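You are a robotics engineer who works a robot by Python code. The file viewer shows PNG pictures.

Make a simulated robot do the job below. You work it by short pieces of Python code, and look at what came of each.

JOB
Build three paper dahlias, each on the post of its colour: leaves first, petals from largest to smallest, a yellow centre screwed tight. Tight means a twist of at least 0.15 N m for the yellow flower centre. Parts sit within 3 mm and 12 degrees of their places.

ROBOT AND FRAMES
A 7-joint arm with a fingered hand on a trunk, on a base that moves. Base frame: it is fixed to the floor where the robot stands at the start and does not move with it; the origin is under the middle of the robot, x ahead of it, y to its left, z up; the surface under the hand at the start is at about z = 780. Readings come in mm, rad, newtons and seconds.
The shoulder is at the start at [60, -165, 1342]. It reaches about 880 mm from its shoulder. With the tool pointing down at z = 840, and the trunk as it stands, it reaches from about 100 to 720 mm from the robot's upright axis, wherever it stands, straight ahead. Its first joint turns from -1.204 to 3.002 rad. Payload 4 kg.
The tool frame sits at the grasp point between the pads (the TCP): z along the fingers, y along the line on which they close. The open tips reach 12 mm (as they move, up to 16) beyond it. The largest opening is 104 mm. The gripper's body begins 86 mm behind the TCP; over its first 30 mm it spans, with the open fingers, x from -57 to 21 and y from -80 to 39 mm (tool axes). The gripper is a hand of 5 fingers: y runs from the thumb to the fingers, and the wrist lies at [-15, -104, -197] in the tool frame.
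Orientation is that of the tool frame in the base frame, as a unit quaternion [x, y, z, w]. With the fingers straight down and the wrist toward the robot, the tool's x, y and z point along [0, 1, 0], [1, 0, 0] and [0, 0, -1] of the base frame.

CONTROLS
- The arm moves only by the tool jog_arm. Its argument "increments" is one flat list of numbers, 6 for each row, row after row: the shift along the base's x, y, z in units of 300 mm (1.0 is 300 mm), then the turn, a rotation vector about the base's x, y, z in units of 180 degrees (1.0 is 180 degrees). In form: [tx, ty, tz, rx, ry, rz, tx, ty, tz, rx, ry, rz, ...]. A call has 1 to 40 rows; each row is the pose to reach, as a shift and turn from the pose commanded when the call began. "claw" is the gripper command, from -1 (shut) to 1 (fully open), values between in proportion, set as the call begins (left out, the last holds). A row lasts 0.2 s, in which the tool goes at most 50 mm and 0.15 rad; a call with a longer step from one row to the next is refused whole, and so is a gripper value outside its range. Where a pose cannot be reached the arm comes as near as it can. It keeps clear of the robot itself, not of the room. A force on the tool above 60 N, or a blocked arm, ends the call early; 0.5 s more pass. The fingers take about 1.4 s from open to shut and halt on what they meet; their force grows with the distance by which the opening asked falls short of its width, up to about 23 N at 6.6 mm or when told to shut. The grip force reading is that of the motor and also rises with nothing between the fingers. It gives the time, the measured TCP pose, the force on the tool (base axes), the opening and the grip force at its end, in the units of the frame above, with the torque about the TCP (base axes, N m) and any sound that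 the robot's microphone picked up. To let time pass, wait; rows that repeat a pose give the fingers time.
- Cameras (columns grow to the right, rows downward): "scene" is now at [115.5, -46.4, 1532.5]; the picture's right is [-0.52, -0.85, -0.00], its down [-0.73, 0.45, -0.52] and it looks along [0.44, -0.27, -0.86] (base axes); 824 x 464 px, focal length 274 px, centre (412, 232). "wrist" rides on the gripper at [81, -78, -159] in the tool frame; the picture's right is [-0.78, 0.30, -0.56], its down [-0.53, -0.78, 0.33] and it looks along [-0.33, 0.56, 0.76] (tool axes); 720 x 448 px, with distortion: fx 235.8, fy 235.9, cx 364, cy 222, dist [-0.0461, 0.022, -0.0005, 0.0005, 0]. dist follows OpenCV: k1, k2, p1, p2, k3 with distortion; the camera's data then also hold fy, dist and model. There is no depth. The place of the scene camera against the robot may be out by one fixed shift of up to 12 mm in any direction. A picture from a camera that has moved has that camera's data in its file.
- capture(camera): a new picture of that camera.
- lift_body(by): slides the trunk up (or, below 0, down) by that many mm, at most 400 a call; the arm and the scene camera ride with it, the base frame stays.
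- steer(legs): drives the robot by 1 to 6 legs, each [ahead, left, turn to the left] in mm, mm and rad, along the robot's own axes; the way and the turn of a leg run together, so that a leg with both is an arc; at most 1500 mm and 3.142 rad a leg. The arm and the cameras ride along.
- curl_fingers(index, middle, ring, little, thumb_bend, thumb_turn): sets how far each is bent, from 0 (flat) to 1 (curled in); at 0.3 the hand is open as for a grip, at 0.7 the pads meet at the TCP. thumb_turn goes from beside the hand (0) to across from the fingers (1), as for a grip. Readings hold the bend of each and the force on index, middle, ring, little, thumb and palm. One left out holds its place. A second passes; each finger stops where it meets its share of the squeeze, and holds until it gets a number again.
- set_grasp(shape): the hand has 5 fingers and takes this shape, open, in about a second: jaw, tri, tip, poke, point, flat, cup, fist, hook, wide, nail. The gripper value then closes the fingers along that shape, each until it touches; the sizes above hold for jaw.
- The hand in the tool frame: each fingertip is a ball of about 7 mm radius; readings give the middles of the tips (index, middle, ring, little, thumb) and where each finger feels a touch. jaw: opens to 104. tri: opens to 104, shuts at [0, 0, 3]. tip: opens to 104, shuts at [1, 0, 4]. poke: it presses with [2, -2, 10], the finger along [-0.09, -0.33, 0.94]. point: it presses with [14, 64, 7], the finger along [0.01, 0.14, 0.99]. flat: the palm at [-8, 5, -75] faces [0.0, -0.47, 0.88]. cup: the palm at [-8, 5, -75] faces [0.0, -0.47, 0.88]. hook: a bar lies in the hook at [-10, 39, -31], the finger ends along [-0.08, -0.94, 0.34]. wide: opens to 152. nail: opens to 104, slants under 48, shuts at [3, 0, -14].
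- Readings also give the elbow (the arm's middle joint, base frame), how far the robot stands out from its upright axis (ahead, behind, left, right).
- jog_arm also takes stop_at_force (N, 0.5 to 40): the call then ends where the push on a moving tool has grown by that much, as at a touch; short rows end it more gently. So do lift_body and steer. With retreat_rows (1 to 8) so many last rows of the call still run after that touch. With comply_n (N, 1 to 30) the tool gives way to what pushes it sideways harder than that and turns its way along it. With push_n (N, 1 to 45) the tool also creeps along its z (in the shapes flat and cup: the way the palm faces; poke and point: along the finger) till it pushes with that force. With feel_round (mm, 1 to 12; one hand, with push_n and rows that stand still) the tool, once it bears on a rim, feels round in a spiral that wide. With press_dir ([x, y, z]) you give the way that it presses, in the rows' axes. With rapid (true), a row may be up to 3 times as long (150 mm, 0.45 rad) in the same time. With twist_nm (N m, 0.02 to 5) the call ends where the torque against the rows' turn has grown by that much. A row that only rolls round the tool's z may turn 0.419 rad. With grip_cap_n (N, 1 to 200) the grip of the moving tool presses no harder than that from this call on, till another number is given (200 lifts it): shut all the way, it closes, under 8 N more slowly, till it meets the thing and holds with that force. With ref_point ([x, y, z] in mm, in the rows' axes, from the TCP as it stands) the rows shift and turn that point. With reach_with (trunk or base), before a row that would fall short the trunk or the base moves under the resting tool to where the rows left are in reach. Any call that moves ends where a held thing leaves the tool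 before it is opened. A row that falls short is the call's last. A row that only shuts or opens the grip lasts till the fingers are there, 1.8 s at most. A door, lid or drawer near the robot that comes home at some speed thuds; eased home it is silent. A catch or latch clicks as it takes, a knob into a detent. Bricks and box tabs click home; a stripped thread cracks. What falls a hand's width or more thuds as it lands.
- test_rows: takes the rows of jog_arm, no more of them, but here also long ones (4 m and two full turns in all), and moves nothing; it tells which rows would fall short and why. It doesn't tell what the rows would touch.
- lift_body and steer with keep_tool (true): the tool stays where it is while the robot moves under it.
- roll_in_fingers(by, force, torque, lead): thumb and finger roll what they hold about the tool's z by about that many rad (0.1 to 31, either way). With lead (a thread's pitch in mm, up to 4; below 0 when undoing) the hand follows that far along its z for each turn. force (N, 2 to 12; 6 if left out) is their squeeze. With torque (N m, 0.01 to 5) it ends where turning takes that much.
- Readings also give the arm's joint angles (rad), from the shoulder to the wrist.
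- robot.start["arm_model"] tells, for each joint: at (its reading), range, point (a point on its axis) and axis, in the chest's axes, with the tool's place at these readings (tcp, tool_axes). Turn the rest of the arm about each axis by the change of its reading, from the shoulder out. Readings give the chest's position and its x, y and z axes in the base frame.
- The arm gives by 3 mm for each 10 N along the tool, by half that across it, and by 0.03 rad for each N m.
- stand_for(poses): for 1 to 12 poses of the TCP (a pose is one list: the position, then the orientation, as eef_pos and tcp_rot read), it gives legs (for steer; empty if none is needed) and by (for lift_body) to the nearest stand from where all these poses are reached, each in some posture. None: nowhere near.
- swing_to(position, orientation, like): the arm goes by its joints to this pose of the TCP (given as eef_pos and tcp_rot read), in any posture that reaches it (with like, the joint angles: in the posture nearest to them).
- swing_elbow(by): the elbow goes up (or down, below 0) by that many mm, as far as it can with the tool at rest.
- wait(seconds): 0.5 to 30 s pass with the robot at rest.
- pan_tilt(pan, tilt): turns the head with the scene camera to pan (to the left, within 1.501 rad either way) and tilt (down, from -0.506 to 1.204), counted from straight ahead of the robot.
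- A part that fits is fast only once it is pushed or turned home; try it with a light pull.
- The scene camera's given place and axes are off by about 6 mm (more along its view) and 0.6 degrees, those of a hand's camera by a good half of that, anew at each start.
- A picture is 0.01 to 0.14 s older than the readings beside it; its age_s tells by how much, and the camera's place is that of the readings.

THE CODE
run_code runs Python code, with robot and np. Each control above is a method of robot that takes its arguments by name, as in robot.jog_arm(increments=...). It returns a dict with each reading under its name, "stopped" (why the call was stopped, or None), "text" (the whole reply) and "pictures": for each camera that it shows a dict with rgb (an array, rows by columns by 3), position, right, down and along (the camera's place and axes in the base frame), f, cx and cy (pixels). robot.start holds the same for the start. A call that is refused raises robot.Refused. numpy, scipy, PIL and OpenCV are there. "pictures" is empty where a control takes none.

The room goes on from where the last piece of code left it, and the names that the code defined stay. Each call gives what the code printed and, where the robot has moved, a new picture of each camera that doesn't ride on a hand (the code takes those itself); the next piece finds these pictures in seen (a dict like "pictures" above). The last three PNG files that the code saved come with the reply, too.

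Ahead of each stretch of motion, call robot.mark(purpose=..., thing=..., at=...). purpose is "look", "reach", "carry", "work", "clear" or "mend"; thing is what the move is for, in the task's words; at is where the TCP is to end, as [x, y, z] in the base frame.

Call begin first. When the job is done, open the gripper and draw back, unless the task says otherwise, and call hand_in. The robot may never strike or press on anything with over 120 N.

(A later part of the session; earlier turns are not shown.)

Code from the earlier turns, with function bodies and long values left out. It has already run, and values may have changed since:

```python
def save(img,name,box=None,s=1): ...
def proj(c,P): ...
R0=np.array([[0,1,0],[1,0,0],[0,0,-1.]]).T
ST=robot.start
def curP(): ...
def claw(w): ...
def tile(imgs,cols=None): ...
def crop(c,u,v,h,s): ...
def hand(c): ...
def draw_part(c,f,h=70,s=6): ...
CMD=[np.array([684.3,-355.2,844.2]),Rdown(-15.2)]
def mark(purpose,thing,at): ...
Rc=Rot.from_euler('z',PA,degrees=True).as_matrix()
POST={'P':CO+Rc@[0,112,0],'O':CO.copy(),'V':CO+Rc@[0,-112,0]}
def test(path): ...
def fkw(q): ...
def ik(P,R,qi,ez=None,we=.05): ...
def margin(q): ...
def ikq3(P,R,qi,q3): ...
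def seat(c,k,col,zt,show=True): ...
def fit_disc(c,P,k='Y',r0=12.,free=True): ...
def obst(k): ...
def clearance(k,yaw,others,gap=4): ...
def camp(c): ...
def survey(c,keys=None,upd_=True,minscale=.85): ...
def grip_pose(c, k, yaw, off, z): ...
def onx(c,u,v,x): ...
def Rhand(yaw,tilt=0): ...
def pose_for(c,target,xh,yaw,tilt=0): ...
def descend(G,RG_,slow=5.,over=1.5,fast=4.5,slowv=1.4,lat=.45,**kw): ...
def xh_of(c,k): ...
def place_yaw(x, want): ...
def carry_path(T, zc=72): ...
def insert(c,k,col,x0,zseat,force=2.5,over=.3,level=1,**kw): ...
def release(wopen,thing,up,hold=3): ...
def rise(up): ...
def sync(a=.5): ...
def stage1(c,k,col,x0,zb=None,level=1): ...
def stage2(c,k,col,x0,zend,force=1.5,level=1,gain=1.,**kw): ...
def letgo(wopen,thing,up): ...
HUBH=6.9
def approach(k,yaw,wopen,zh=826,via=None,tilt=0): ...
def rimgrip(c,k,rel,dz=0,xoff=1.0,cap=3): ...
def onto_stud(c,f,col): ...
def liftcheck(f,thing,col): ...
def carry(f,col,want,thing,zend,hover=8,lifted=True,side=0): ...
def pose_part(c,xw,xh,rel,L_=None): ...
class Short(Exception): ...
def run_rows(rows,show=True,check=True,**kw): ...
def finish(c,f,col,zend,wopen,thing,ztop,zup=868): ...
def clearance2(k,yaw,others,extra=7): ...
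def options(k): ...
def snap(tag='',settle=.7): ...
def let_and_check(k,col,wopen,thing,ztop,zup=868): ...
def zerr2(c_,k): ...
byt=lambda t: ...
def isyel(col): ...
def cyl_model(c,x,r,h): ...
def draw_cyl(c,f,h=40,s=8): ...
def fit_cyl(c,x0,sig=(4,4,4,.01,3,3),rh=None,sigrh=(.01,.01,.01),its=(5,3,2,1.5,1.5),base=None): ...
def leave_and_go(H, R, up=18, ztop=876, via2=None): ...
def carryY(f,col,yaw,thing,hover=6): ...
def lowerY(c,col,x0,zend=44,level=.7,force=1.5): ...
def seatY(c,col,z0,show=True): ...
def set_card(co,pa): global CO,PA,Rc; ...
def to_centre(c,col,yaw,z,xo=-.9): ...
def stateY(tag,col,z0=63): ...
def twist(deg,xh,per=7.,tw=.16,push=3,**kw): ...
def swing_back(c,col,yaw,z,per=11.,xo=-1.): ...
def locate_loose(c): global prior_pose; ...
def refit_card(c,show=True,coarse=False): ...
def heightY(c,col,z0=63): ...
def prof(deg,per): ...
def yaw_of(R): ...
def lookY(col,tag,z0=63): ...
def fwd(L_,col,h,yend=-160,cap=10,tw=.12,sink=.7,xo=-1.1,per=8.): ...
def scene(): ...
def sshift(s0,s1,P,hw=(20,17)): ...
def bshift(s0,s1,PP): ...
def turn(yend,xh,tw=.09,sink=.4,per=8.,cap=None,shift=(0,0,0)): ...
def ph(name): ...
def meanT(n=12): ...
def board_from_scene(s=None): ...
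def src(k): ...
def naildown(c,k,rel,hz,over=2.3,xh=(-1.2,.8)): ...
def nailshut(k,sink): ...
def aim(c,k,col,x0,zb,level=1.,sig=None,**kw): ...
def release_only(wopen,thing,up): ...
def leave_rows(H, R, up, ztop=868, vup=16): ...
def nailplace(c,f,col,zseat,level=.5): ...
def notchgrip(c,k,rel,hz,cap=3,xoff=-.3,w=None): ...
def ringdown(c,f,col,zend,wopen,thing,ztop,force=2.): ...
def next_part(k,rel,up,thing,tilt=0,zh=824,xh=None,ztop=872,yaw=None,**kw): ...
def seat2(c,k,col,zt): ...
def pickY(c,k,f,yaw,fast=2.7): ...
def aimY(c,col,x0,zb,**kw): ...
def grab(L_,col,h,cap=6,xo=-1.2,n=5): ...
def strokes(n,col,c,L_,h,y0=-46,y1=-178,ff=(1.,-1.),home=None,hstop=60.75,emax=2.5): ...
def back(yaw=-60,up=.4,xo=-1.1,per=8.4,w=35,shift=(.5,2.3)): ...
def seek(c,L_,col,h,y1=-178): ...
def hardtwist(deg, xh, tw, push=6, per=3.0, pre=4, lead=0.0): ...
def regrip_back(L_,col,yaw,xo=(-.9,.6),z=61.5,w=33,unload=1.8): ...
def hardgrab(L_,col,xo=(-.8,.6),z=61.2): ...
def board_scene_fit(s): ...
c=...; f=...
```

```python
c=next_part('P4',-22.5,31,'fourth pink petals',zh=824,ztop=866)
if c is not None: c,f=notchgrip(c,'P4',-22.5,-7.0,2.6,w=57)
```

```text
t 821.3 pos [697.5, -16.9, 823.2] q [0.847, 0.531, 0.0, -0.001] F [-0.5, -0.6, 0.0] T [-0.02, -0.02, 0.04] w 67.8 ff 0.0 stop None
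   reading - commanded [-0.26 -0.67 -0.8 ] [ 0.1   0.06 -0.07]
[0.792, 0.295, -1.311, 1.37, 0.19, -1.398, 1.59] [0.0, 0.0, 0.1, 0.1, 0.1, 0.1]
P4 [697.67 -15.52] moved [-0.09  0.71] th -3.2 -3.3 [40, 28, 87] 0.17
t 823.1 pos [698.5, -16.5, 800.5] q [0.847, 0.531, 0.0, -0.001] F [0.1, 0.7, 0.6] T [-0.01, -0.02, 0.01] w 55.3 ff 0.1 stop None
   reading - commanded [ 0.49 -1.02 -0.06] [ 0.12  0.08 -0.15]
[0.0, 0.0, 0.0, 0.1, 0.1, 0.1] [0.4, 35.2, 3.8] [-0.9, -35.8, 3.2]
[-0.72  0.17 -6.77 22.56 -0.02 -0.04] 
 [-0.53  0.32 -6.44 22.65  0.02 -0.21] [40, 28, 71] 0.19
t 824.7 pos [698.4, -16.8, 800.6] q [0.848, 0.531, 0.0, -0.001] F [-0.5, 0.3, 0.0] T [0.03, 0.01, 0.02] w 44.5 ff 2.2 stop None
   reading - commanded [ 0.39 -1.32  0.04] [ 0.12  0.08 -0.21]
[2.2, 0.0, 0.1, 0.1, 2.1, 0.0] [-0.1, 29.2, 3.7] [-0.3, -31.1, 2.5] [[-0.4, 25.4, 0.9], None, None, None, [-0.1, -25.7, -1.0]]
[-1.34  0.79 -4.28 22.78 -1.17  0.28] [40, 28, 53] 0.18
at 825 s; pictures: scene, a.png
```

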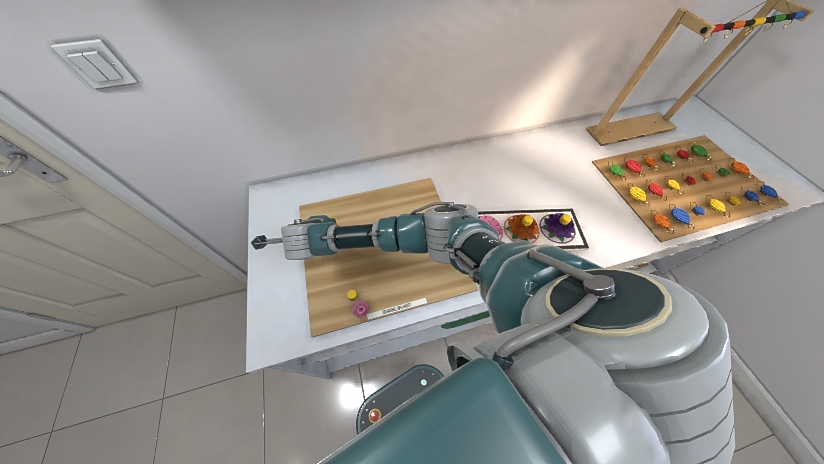

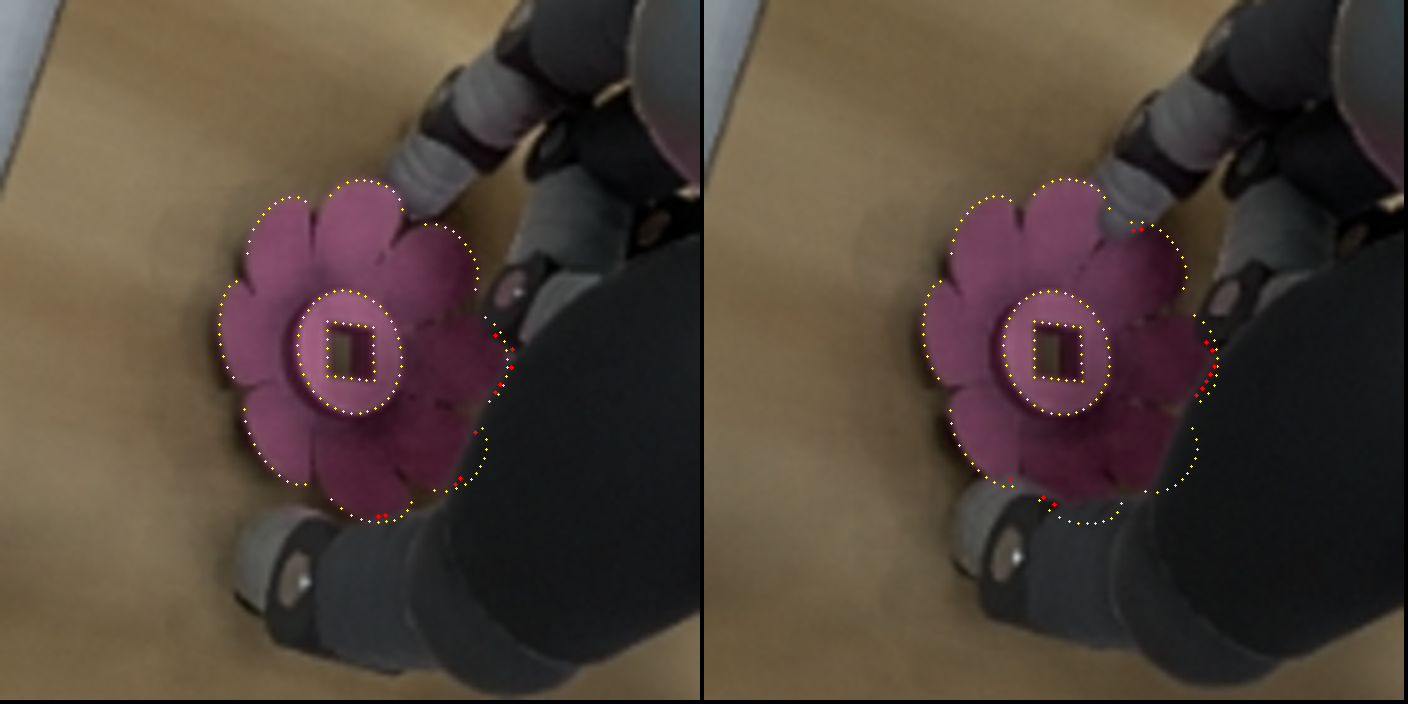

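```python
c,f=carry(f,'P',-50,'fourth pink petals to the pink post',33,lifted=False)
if c is not None: c,f=onto_stud(c,f,'P')
if c is not None:
    zend=44.7+f['x'][2]-HUBH; print('zend',zend)
    c,f,ok=ringdown(c,f,'P',zend,55,'fourth pink petals',35)
options('P5')
```

```text
t 829.1 pos [487.6, -458.6, 866.0] q [0.943, 0.333, 0.01, -0.001] F [0.6, 0.5, -0.2] T [-0.02, 0.0, 0.04] w 44.5 ff 2.5 stop None
   reading - commanded [-1.08 -0.91 -0.28] [-0.03  0.05 -0.1 ]
[0.349, 1.517, -1.164, 1.965, 0.304, -0.972, 2.018] [2.1, 0.0, 0.0, 0.0, 2.1, 0.1]
board moved [23.44 34.69] -13.42 n [43, 17, 0, 74] 0.13 z err -0.8
in hand [-1.08  0.83 -4.18 22.77 -0.79 -0.08] [40, 28, 45] 0.2 card [43, 17, 0, 74] 0.131 [-0.87 -0.95  0.01  0.1  -0.04 -0.18] 
 underside-post [-0.23 -1.7  60.57] turn -0.1 tilt [-0.53 -0.03]
t 830.9 pos [488.9, -456.8, 848.4] q [0.943, 0.333, 0.009, -0.001] F [0.7, -0.1, 0.3] T [0.01, 0.0, 0.02] w 44.5 ff 2.6 stop None
   reading - commanded [ 0.45 -0.42  0.2 ] [ 0.02 -0.23 -0.07]
board moved [23.91 34.37] -13.4 n [39, 19, 0, 68] 0.137 z err -0.8
in hand [-1.14  0.85 -3.94 22.42 -1.68  0.33] [37, 26, 42] 0.2 card [39, 19, 0, 68] 0.138 [-0.85 -0.94 -0.    0.09 -0.33 -0.17] 
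 underside-post [ 0.03  0.41 43.02] turn -0.4 tilt [0.37 0.27]
zend 33.85662518835851
t 833.1 pos [488.2, -457.5, 839.6] q [0.941, 0.339, 0.01, -0.001] F [-0.1, 0.8, 0.1] T [0.01, -0.02, 0.03] w 44.0 ff 2.5 stop stopped in row 7: the force on the tool changed by as much as was asked; the commanded pose now lies on the row's line, as far along as the tool got
   reading - commanded [-0.17 -0.61 -0.  ] [-0.17  0.06  0.2 ]
underside now about 34.5 aimed 33.85662518835851 [0.326, 1.457, -1.176, 1.902, 0.251, -0.949, 2.037] [2.2, 0.1, 0.0, 0.0, 2.5, 0.0]
board moved [24.1  34.49] -13.34 n [39, 18, 0, 67] 0.136 z err -0.9
in hand [-1.07  1.11 -4.14 22.9   1.52 -0.19] [30, 17, 53] 0.23 card [39, 18, 0, 67] 0.134 [-0.89 -0.94 -0.07  0.12 -0.04 -0.17] 
 underside-post [ 0.07 -0.03 34.09] turn 0.5 tilt [-2.41 -1.52]
t 834.8 pos [488.0, -457.2, 839.3] q [0.941, 0.339, 0.01, -0.001] F [0.9, 1.0, -0.2] T [0.0, 0.03, -0.01] w 56.1 ff 0.0 stop None
   reading - commanded [-0.37 -0.31 -0.3 ] [-0.17  0.06  0.2 ]
[0.0, 0.0, 0.0, 0.0, 0.0, 0.1] 56.1
seat P4 [-0.   -0.12 35.06 -1.24 -0.02  0.16] [32, 20, 75] 0.2
P5 [463.75 -29.54] [(-90.0, -107, -118, 23.2, 'Y1'), (-45.0, -62, -73, 25.8, 'Y1'), (0.0, -17, -28, 4.0, 'Y1'), (45.0, 28, 17, 3.3, 'Y1')]
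at 835 s; pictures: scene, a.png, b.png
```

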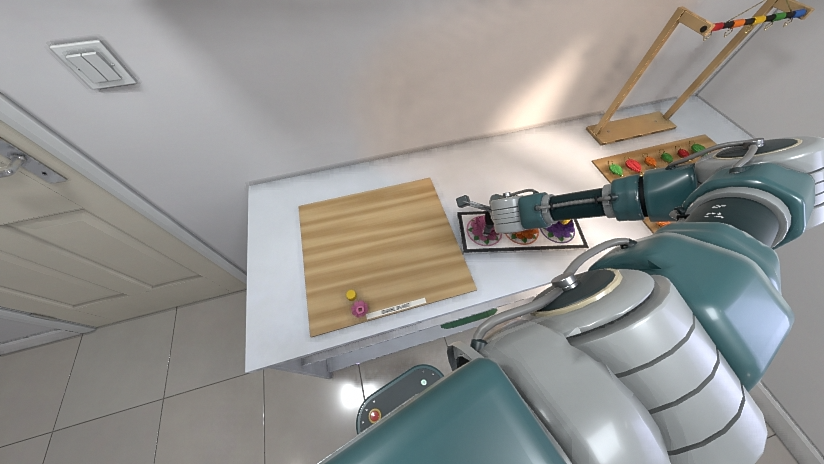

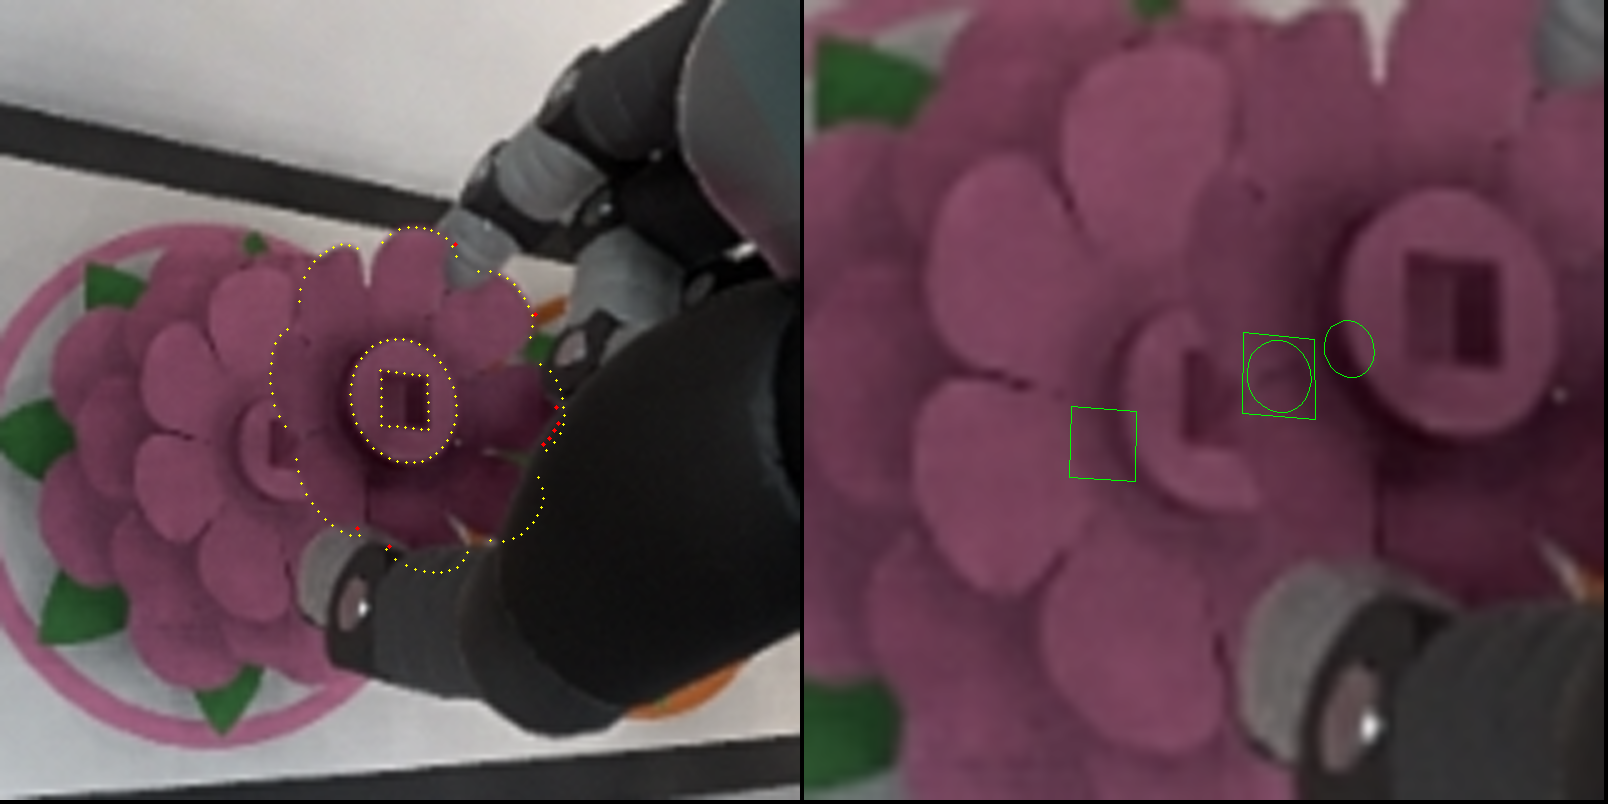

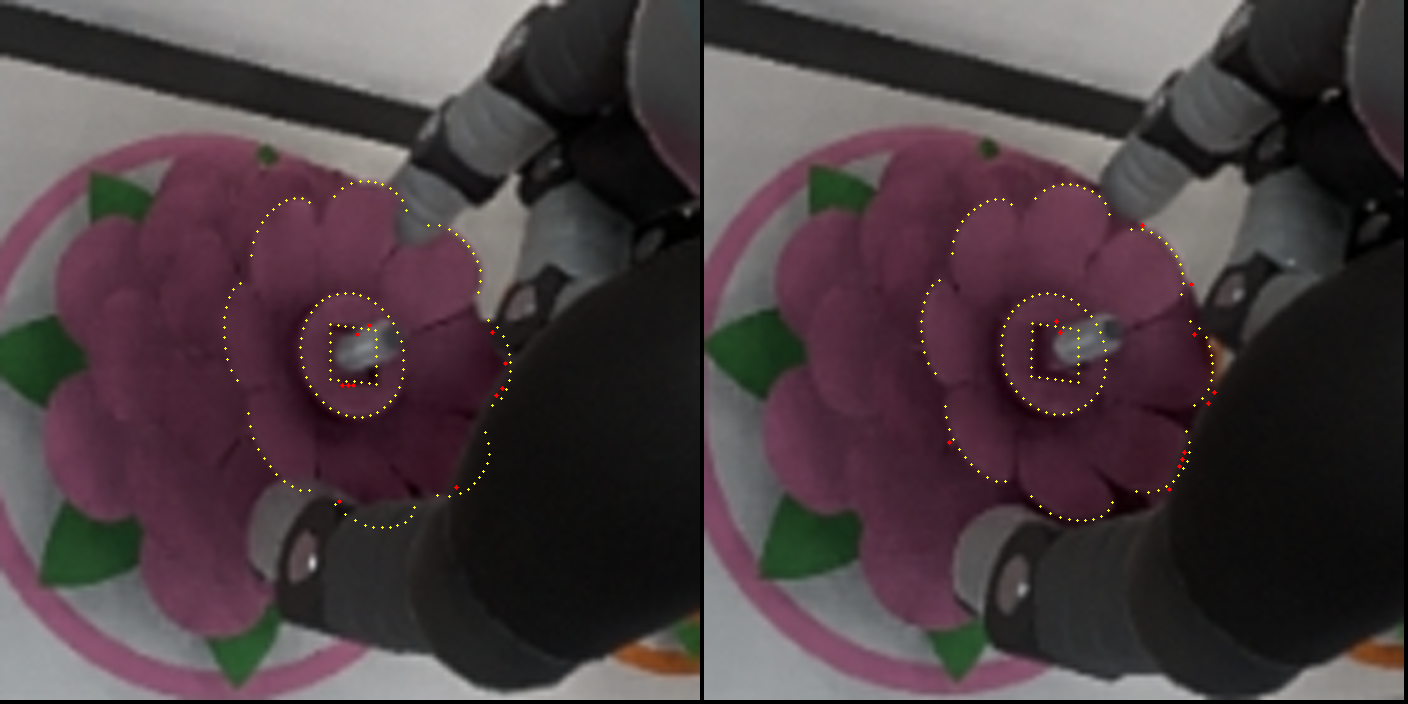

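```python
c=next_part('P5',-45,24,'smallest pink petals',zh=824,ztop=866)
if c is not None: c,f=notchgrip(c,'P5',-45,-7.6,2.2,w=45)
```

```text
t 838.9 pos [464.8, -28.3, 824.5] q [0.971, 0.238, 0.003, 0.0] F [-0.4, -0.6, 0.0] T [-0.01, 0.02, -0.01] w 55.9 ff 0.2 stop None
   reading - commanded [1.05 1.24 0.5 ] [ 0.08 -0.33 -0.23]
[0.829, 0.326, -1.766, 1.864, 0.508, -2.016, 2.73] [0.0, 0.1, 0.0, 0.0, 0.0, 0.0]
P5 [464.88 -27.76] moved [1.12 1.78] th -17.1 -17.2 [40, 28, 87] 0.17
t 840.6 pos [464.8, -30.1, 801.7] q [0.97, 0.242, 0.0, 0.001] F [-0.6, -0.5, 0.0] T [-0.01, 0.0, -0.02] w 44.5 ff 0.1 stop None
   reading - commanded [ 0.04 -1.76  0.87] [-0.09 -0.11  0.08]
[0.0, 0.0, 0.0, 0.0, 0.0, 0.0] [-0.4, 28.9, 4.6] [0.3, -30.1, 3.9]
[-1.25  0.78 -7.51 44.9   0.06  0.05] 
 [-1.14  1.   -7.14 44.59 -0.43 -0.09] [40, 28, 84] 0.22
t 842.2 pos [464.8, -30.1, 801.8] q [0.97, 0.242, 0.0, 0.001] F [-0.7, 0.3, -0.1] T [0.01, -0.01, 0.0] w 36.7 ff 1.9 stop None
   reading - commanded [ 0.04 -1.76  0.97] [-0.09 -0.11  0.08]
[1.6, 0.1, 0.0, 0.1, 1.7, 0.0] [0.5, 23.7, 4.1] [-0.4, -25.5, 3.0] [[-1.8, 19.1, 3.1], None, None, None, [-0.6, -19.7, 2.7]]
[ 0.44 -0.98 -6.45 42.63 -1.45 -4.28] [39, 27, 75] 0.27
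at 842 s; pictures: scene, a.png
```

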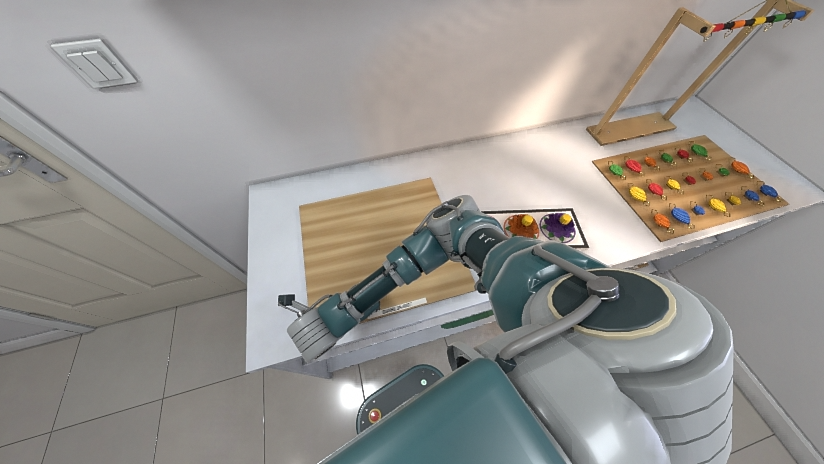

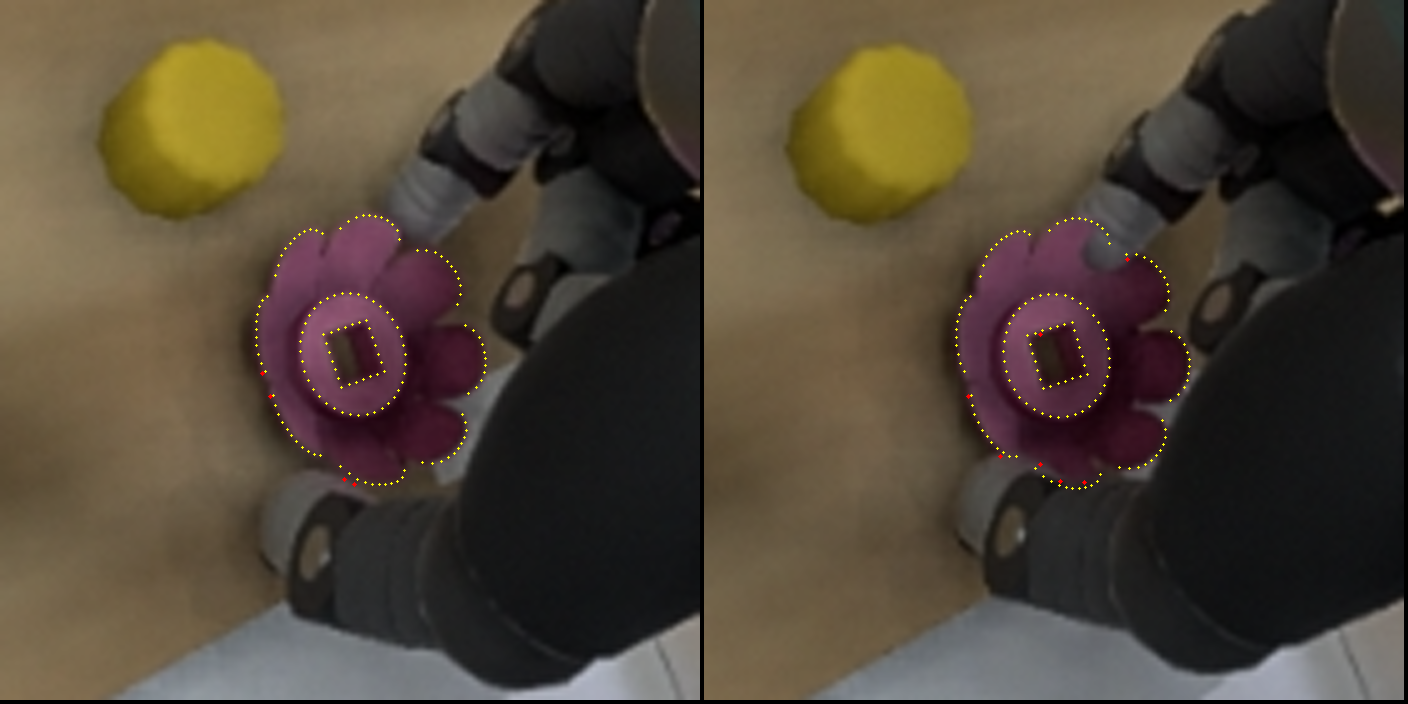

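```python
c,f=carry(f,'P',-73,'smallest pink petals to the pink post',39,lifted=False)
if c is not None: c,f=onto_stud(c,f,'P')
```

```text
t 846.3 pos [488.8, -454.9, 868.1] q [0.985, 0.167, 0.006, -0.039] F [-0.8, -1.3, -0.4] T [0.02, -0.04, 0.01] w 35.0 ff 2.1 stop None
   reading - commanded [ 0.15  1.22 -0.41] [0.   0.03 0.19]
[1.072, 1.464, -1.826, 1.941, 0.569, -1.143, 2.192] [1.4, 0.0, 0.1, 0.0, 1.4, 0.0]
board moved [25.41 35.2 ] -13.26 n [32, 14, 0, 54] 0.15 z err -1.4
in hand [ 2.09 -0.8  -5.92 43.01 -2.46 -3.01] [40, 28, 61] 0.27 card [32, 14, 0, 54] 0.15 [-0.88 -0.96 -0.57  0.01  0.01 -0.17] 
 underside-post [-1.41 -2.26 60.21] turn 0.3 tilt [ 1.39 -0.89]
t 848.0 pos [489.8, -453.8, 849.8] q [0.986, 0.163, 0.018, -0.03] F [-0.4, -0.4, -0.2] T [-0.03, 0.0, -0.02] w 35.0 ff 2.3 stop None
   reading - commanded [-0.   -0.71 -0.73] [ 0.13 -0.15 -0.12]
board moved [25.22 34.68] -13.15 n [29, 16, 0, 53] 0.128 z err -0.8
in hand [ 2.08 -0.62 -5.32 43.5  -1.46 -3.08] [38, 27, 51] 0.28 card [29, 16, 0, 52] 0.121 [-0.87 -0.96 -0.03  0.03 -0.01 -0.17] 
 underside-post [ 0.61 -0.22 43.35] turn 0.2 tilt [-1.01 -0.3 ]
at 848 s; pictures: scene, a.png, b.png
```

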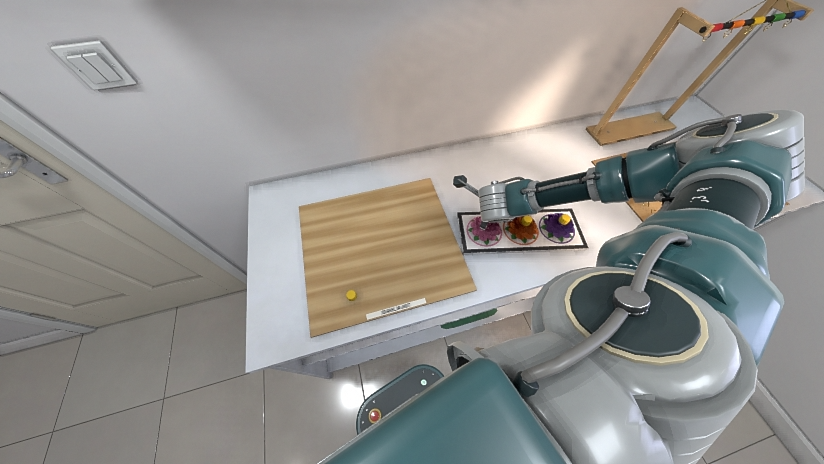

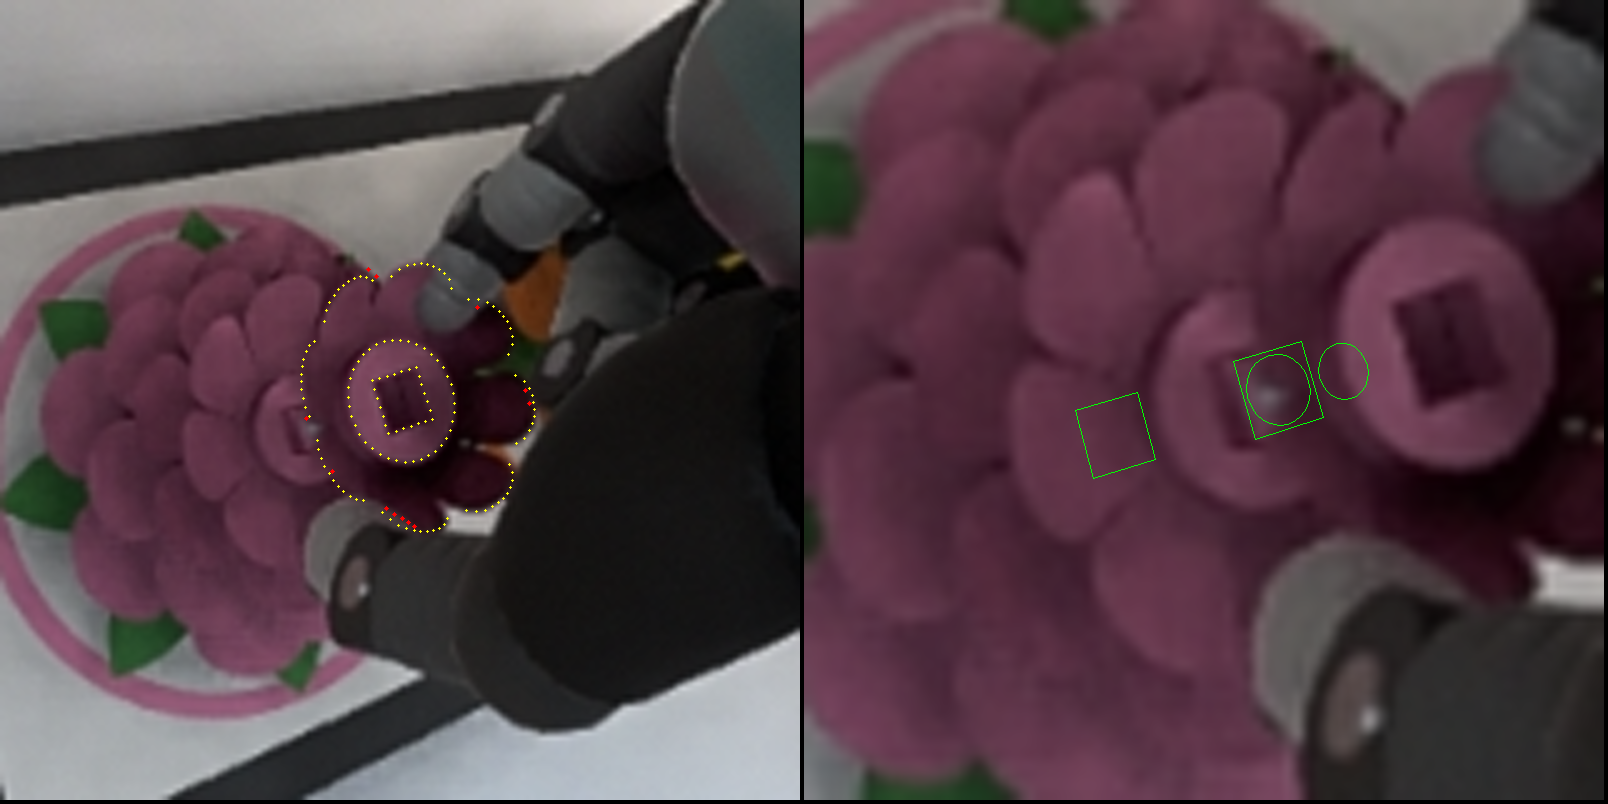

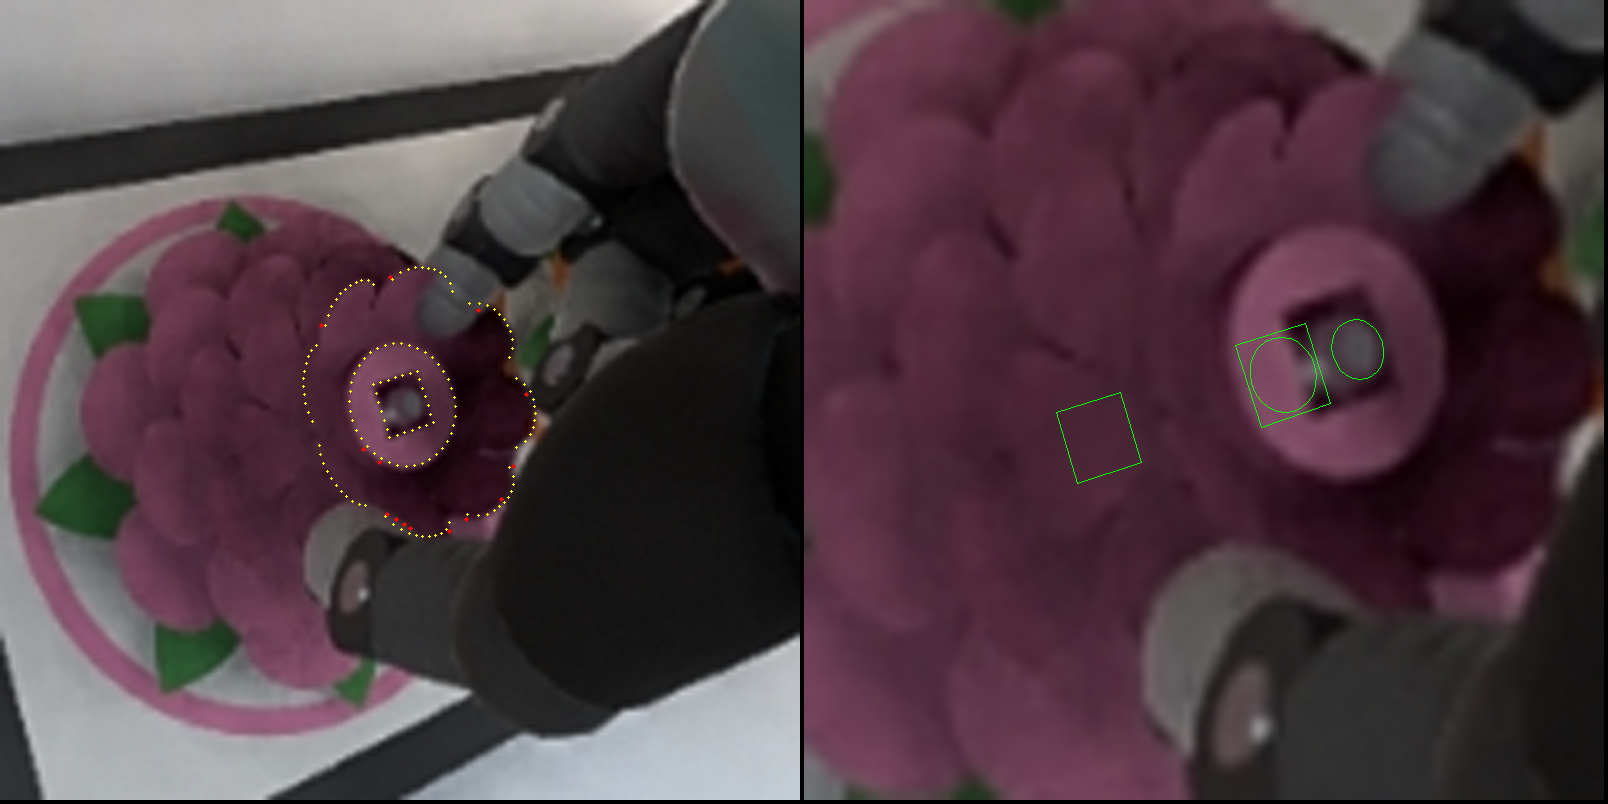

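```python
r=stage2(c,'P5','P',f['x'],40.2,force=1.5,level=.3,gain=.4)
c=snap('P5 inserted'); T,RT,f2,L_,d=aim(c,'P5','P',f['x'],40,level=0,its=(5,4,3,2,1.5))
save(tile([draw_part(hand(c),f2,45,9),crop(c,358,264,45,9)]),'a.png')
```

```text
t 849.0 pos [488.8, -454.7, 846.8] q [0.986, 0.163, 0.014, -0.028] F [-0.7, 0.3, 0.1] T [0.0, 0.0, -0.01] w 35.0 ff 2.3 stop None
   reading - commanded [-0.77 -1.67 -0.4 ] [-0.04 -0.07  0.23]
underside now about 40.2 aimed 40.2 [1.051, 1.405, -1.878, 1.894, 0.499, -1.129, 2.293] [1.3, 0.1, 0.0, 0.0, 1.3, 0.0]
board moved [24.42 34.5 ] -13.28 n [30, 16, 0, 53] 0.138 z err -0.9
in hand [ 1.97 -0.39 -4.64 43.52 -1.36 -3.75] [39, 23, 55] 0.26 card [30, 16, 0, 53] 0.14 [-0.87 -1.03 -0.12 -0.04 -0.01 -0.16] 
 underside-post [ 0.69 -0.41 40.8 ] turn 0.2 tilt [-0.95  0.58]
at 849 s; pictures: scene, a.png
```

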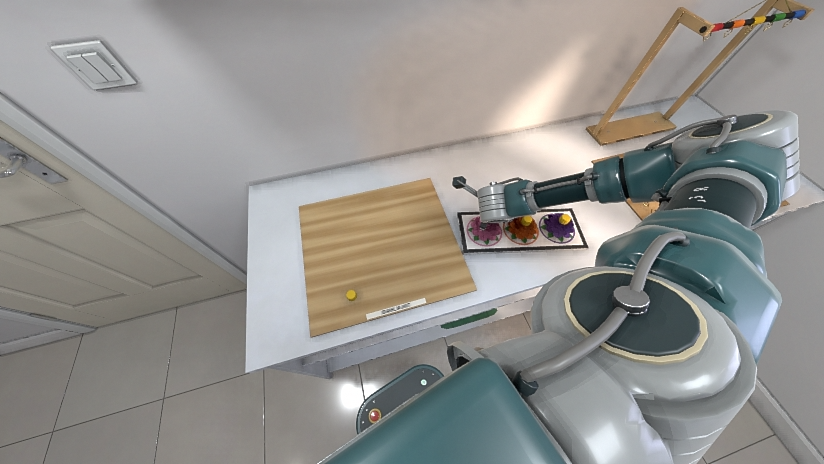

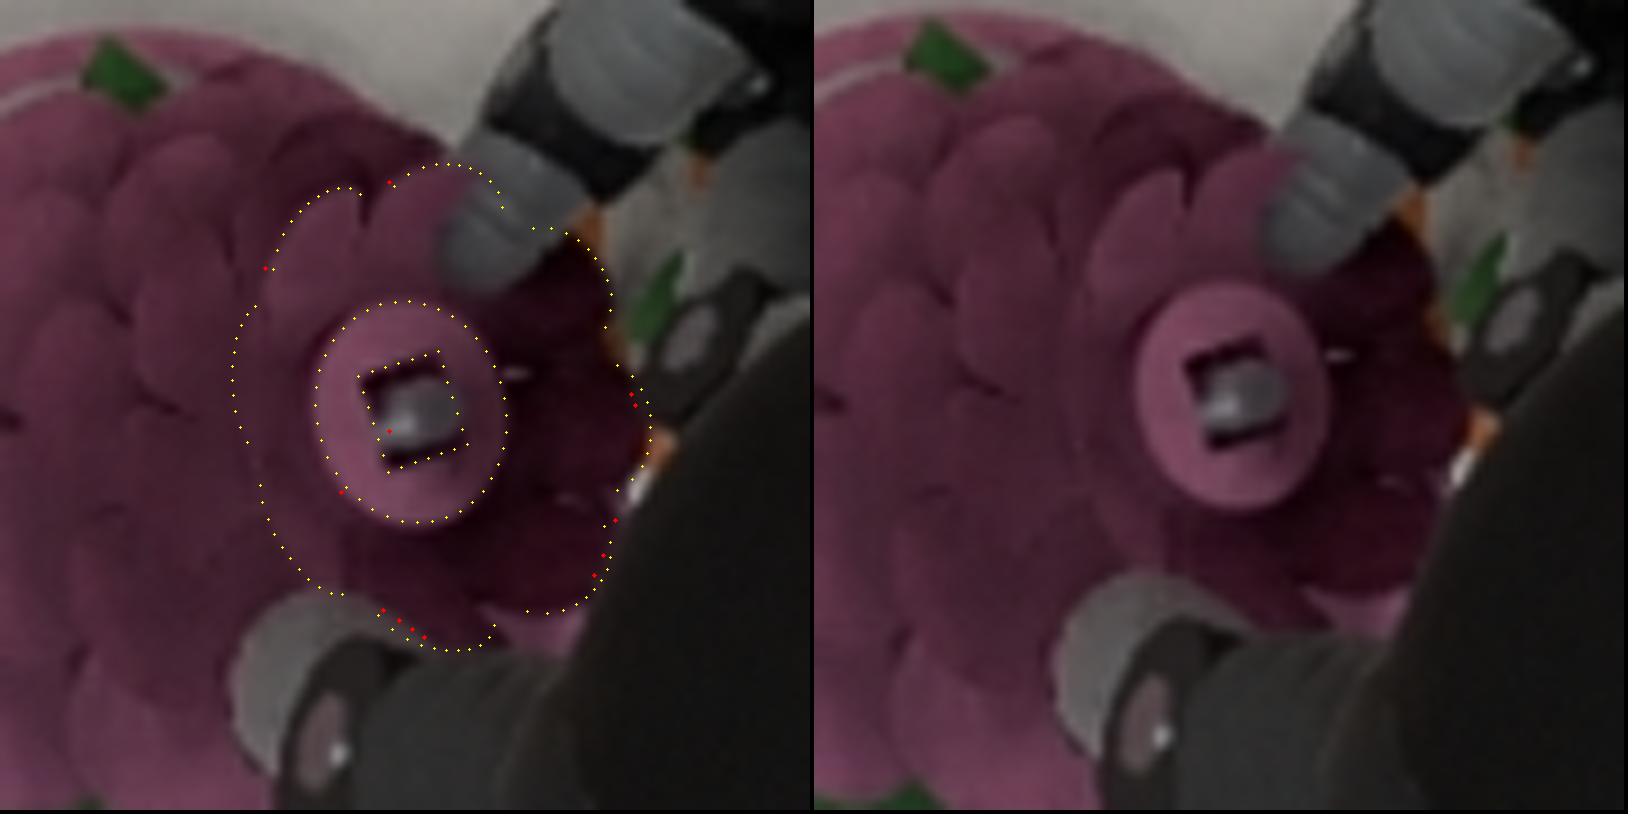

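```python
dd=np.array([-.6,.5])*.8
r=run_rows([np.r_[dd/300,0,0,0,0],np.r_[dd/300,-.7/300,0,0,0],np.r_[dd/300,-1.4/300,0,0,0]],stop_at_force=2); print(r['finger forces'])
c=snap('P5 nudged'); T,RT,f2,L_,d=aim(c,'P5','P',f2['x'],39,level=0,its=(3,2,1.5))
if np.abs(d[:2]@Rc[:2,:2]).max()<.7 or d[2]<39:
    mark('clear','smallest pink petals',CMD[0]+[0,0,20])
    r=run_rows([[0,0,.3/300,0,0,0]]*3,claw=claw(49),grip_cap_n=200); print(r['finger forces'],r['width'])
    c=snap('P5 let go'); f1,L_=seat2(c,'P5','P',42); save(draw_part(L_['cam'],f1,45,9),'a.png')
else: save(draw_part(hand(c),f2,45,9),'a.png')
```

```text
t 850.0 pos [488.6, -453.6, 845.3] q [0.986, 0.163, 0.014, -0.028] F [0.0, -0.1, 0.7] T [0.0, 0.0, 0.02] w 35.0 ff 2.2 stop None
   reading - commanded [-0.49 -0.97 -0.5 ] [-0.04 -0.07  0.23]
[1.3, 0.1, 0.1, 0.0, 1.4, 0.0]
board moved [24.93 35.15] -13.3 n [29, 16, 0, 53] 0.145 z err -0.9
in hand [ 2.   -0.34 -4.7  43.43 -1.02 -3.96] [39, 21, 53] 0.27 card [29, 15, 0, 53] 0.136 [-0.9  -1.01 -0.12 -0.01  0.01 -0.16] 
 underside-post [-0.13 -0.28 39.29] turn 0.1 tilt [-1.32  0.65]
t 851.6 pos [488.4, -453.6, 845.3] q [0.986, 0.163, 0.014, -0.028] F [0.0, -0.3, 0.2] T [-0.02, 0.01, -0.06] w 49.9 ff 0.0 stop None
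   reading - commanded [-0.69 -0.97 -0.8 ] [-0.04 -0.07  0.23]
[0.0, 0.0, 0.0, 0.1, 0.0, 0.0] 49.9
seat P5 42 [ 0.52  0.01 43.98 -0.39  7.96  5.37] [40, 23, 58] 0.24
seat P5 46.5 [ 0.52  0.02 43.98 -0.38  7.95  5.36] [40, 23, 58] 0.24
at 852 s; pictures: scene, a.png
```

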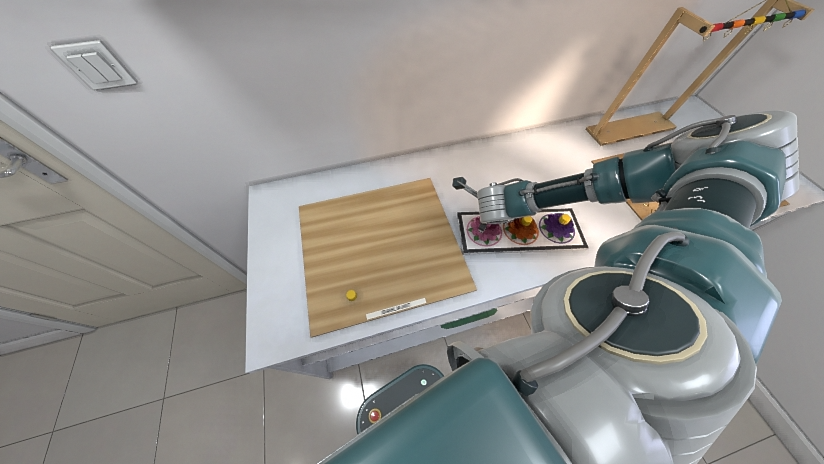

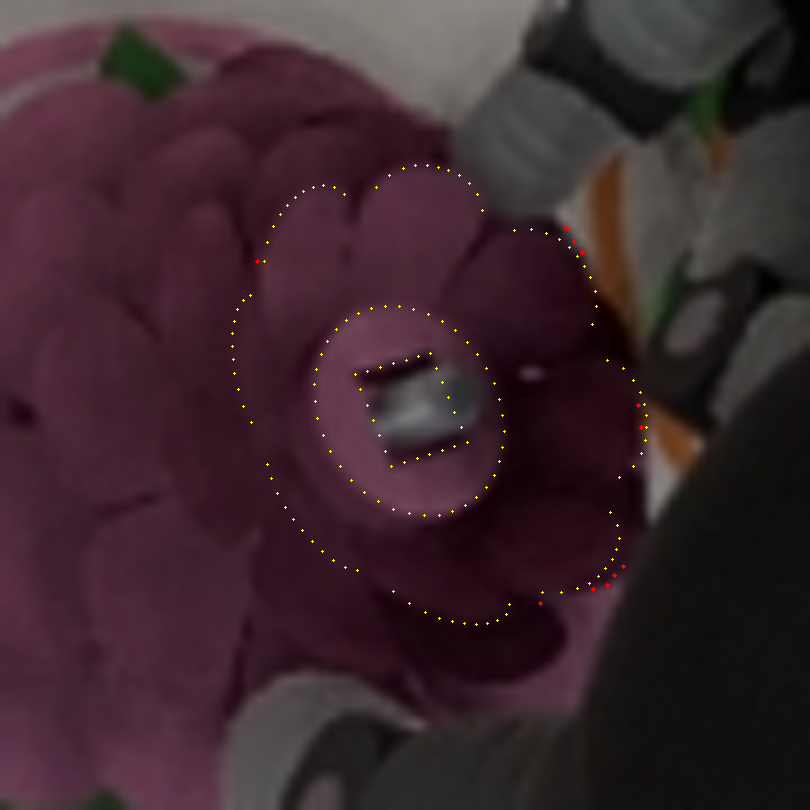

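```python
c=snap('P5 let go 2',1.5); f1,L_=seat2(c,'P5','P',42)
br=dict(L_['cam']); br['rgb']=np.clip(br['rgb']*1.9,0,255).astype(np.uint8)
save(tile([draw_part(br,f1,45,9),crop(br,*proj(br,f1['x'][:3])[0],45,9)]),'a.png'); print(ST['fingertips'],(L_['R']@R0.T).T@(f1['x'][:3]-L_['P']),L_['P']-POST['P'])
```

```text
seat P5 42 [ 0.51  0.01 43.95 -0.28  7.93  5.51] [39, 23, 57] 0.23
seat P5 46.5 [ 0.51  0.02 43.96 -0.27  7.92  5.51] [39, 23, 57] 0.23
[[0.4, 32.0, 4.0], [-8.6, -4.5, -46.6], [-23.5, -6.5, -56.0], [-35.6, -7.1, -62.5], [-0.5, -31.8, 3.5]] [ 2.21  0.51 -6.92] [-0.8   1.54 50.96]
at 852 s; pictures: a.png
```

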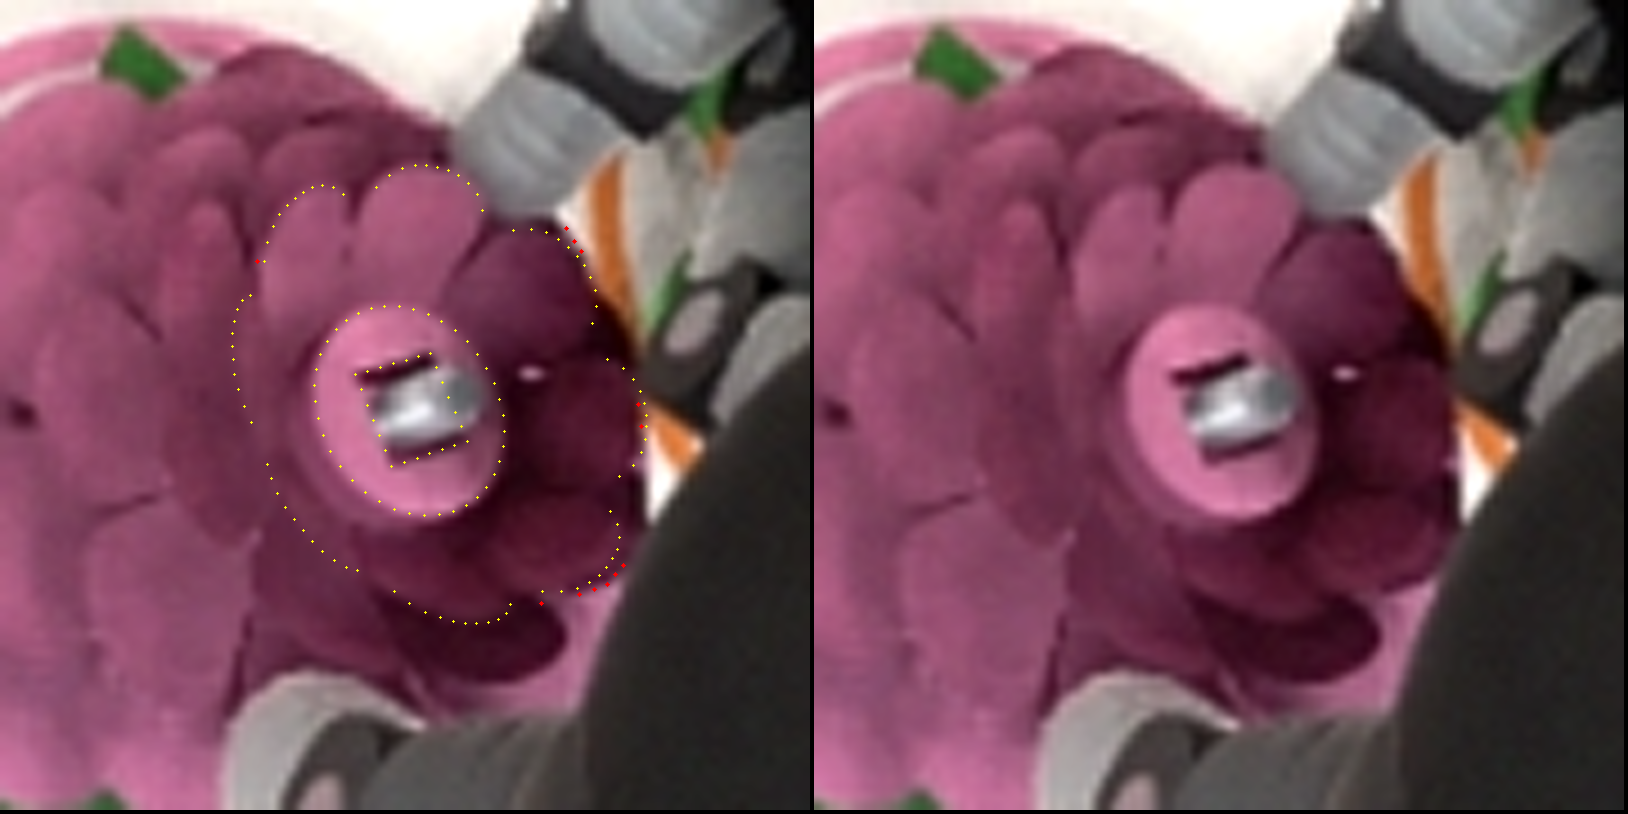

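```python
import inspect
print(CMD, curP())
```

```text
[array([ 489.09, -452.63,  846.1 ]), array([[ 0.95,  0.32,  0.02],
       [ 0.32, -0.95,  0.06],
       [ 0.04, -0.05, -1.  ]])] [ 488.4 -453.6  845.3]
at 852 s; pictures: none, as the robot has not moved
```

```python
c=snap('p5 now')
f,L_=seat2(c,'P5','P',42)
save(c['rgb'] if 'rgb' in c else c['cam']['rgb'],'a.png')
print(c.keys())
```

```text
seat P5 42 [ 0.5   0.02 43.95 -0.46  7.97  5.45] [39, 23, 57] 0.23
seat P5 46.5 [ 0.51  0.02 43.95 -0.47  7.96  5.43] [39, 23, 57] 0.24
dict_keys(['position', 'right', 'down', 'along', 'f', 'cx', 'cy', 'fy', 'dist', 'model', 'age_s', 'rgb', 'tag', 'st', 'cmd'])
at 852 s; pictures: a.png
```

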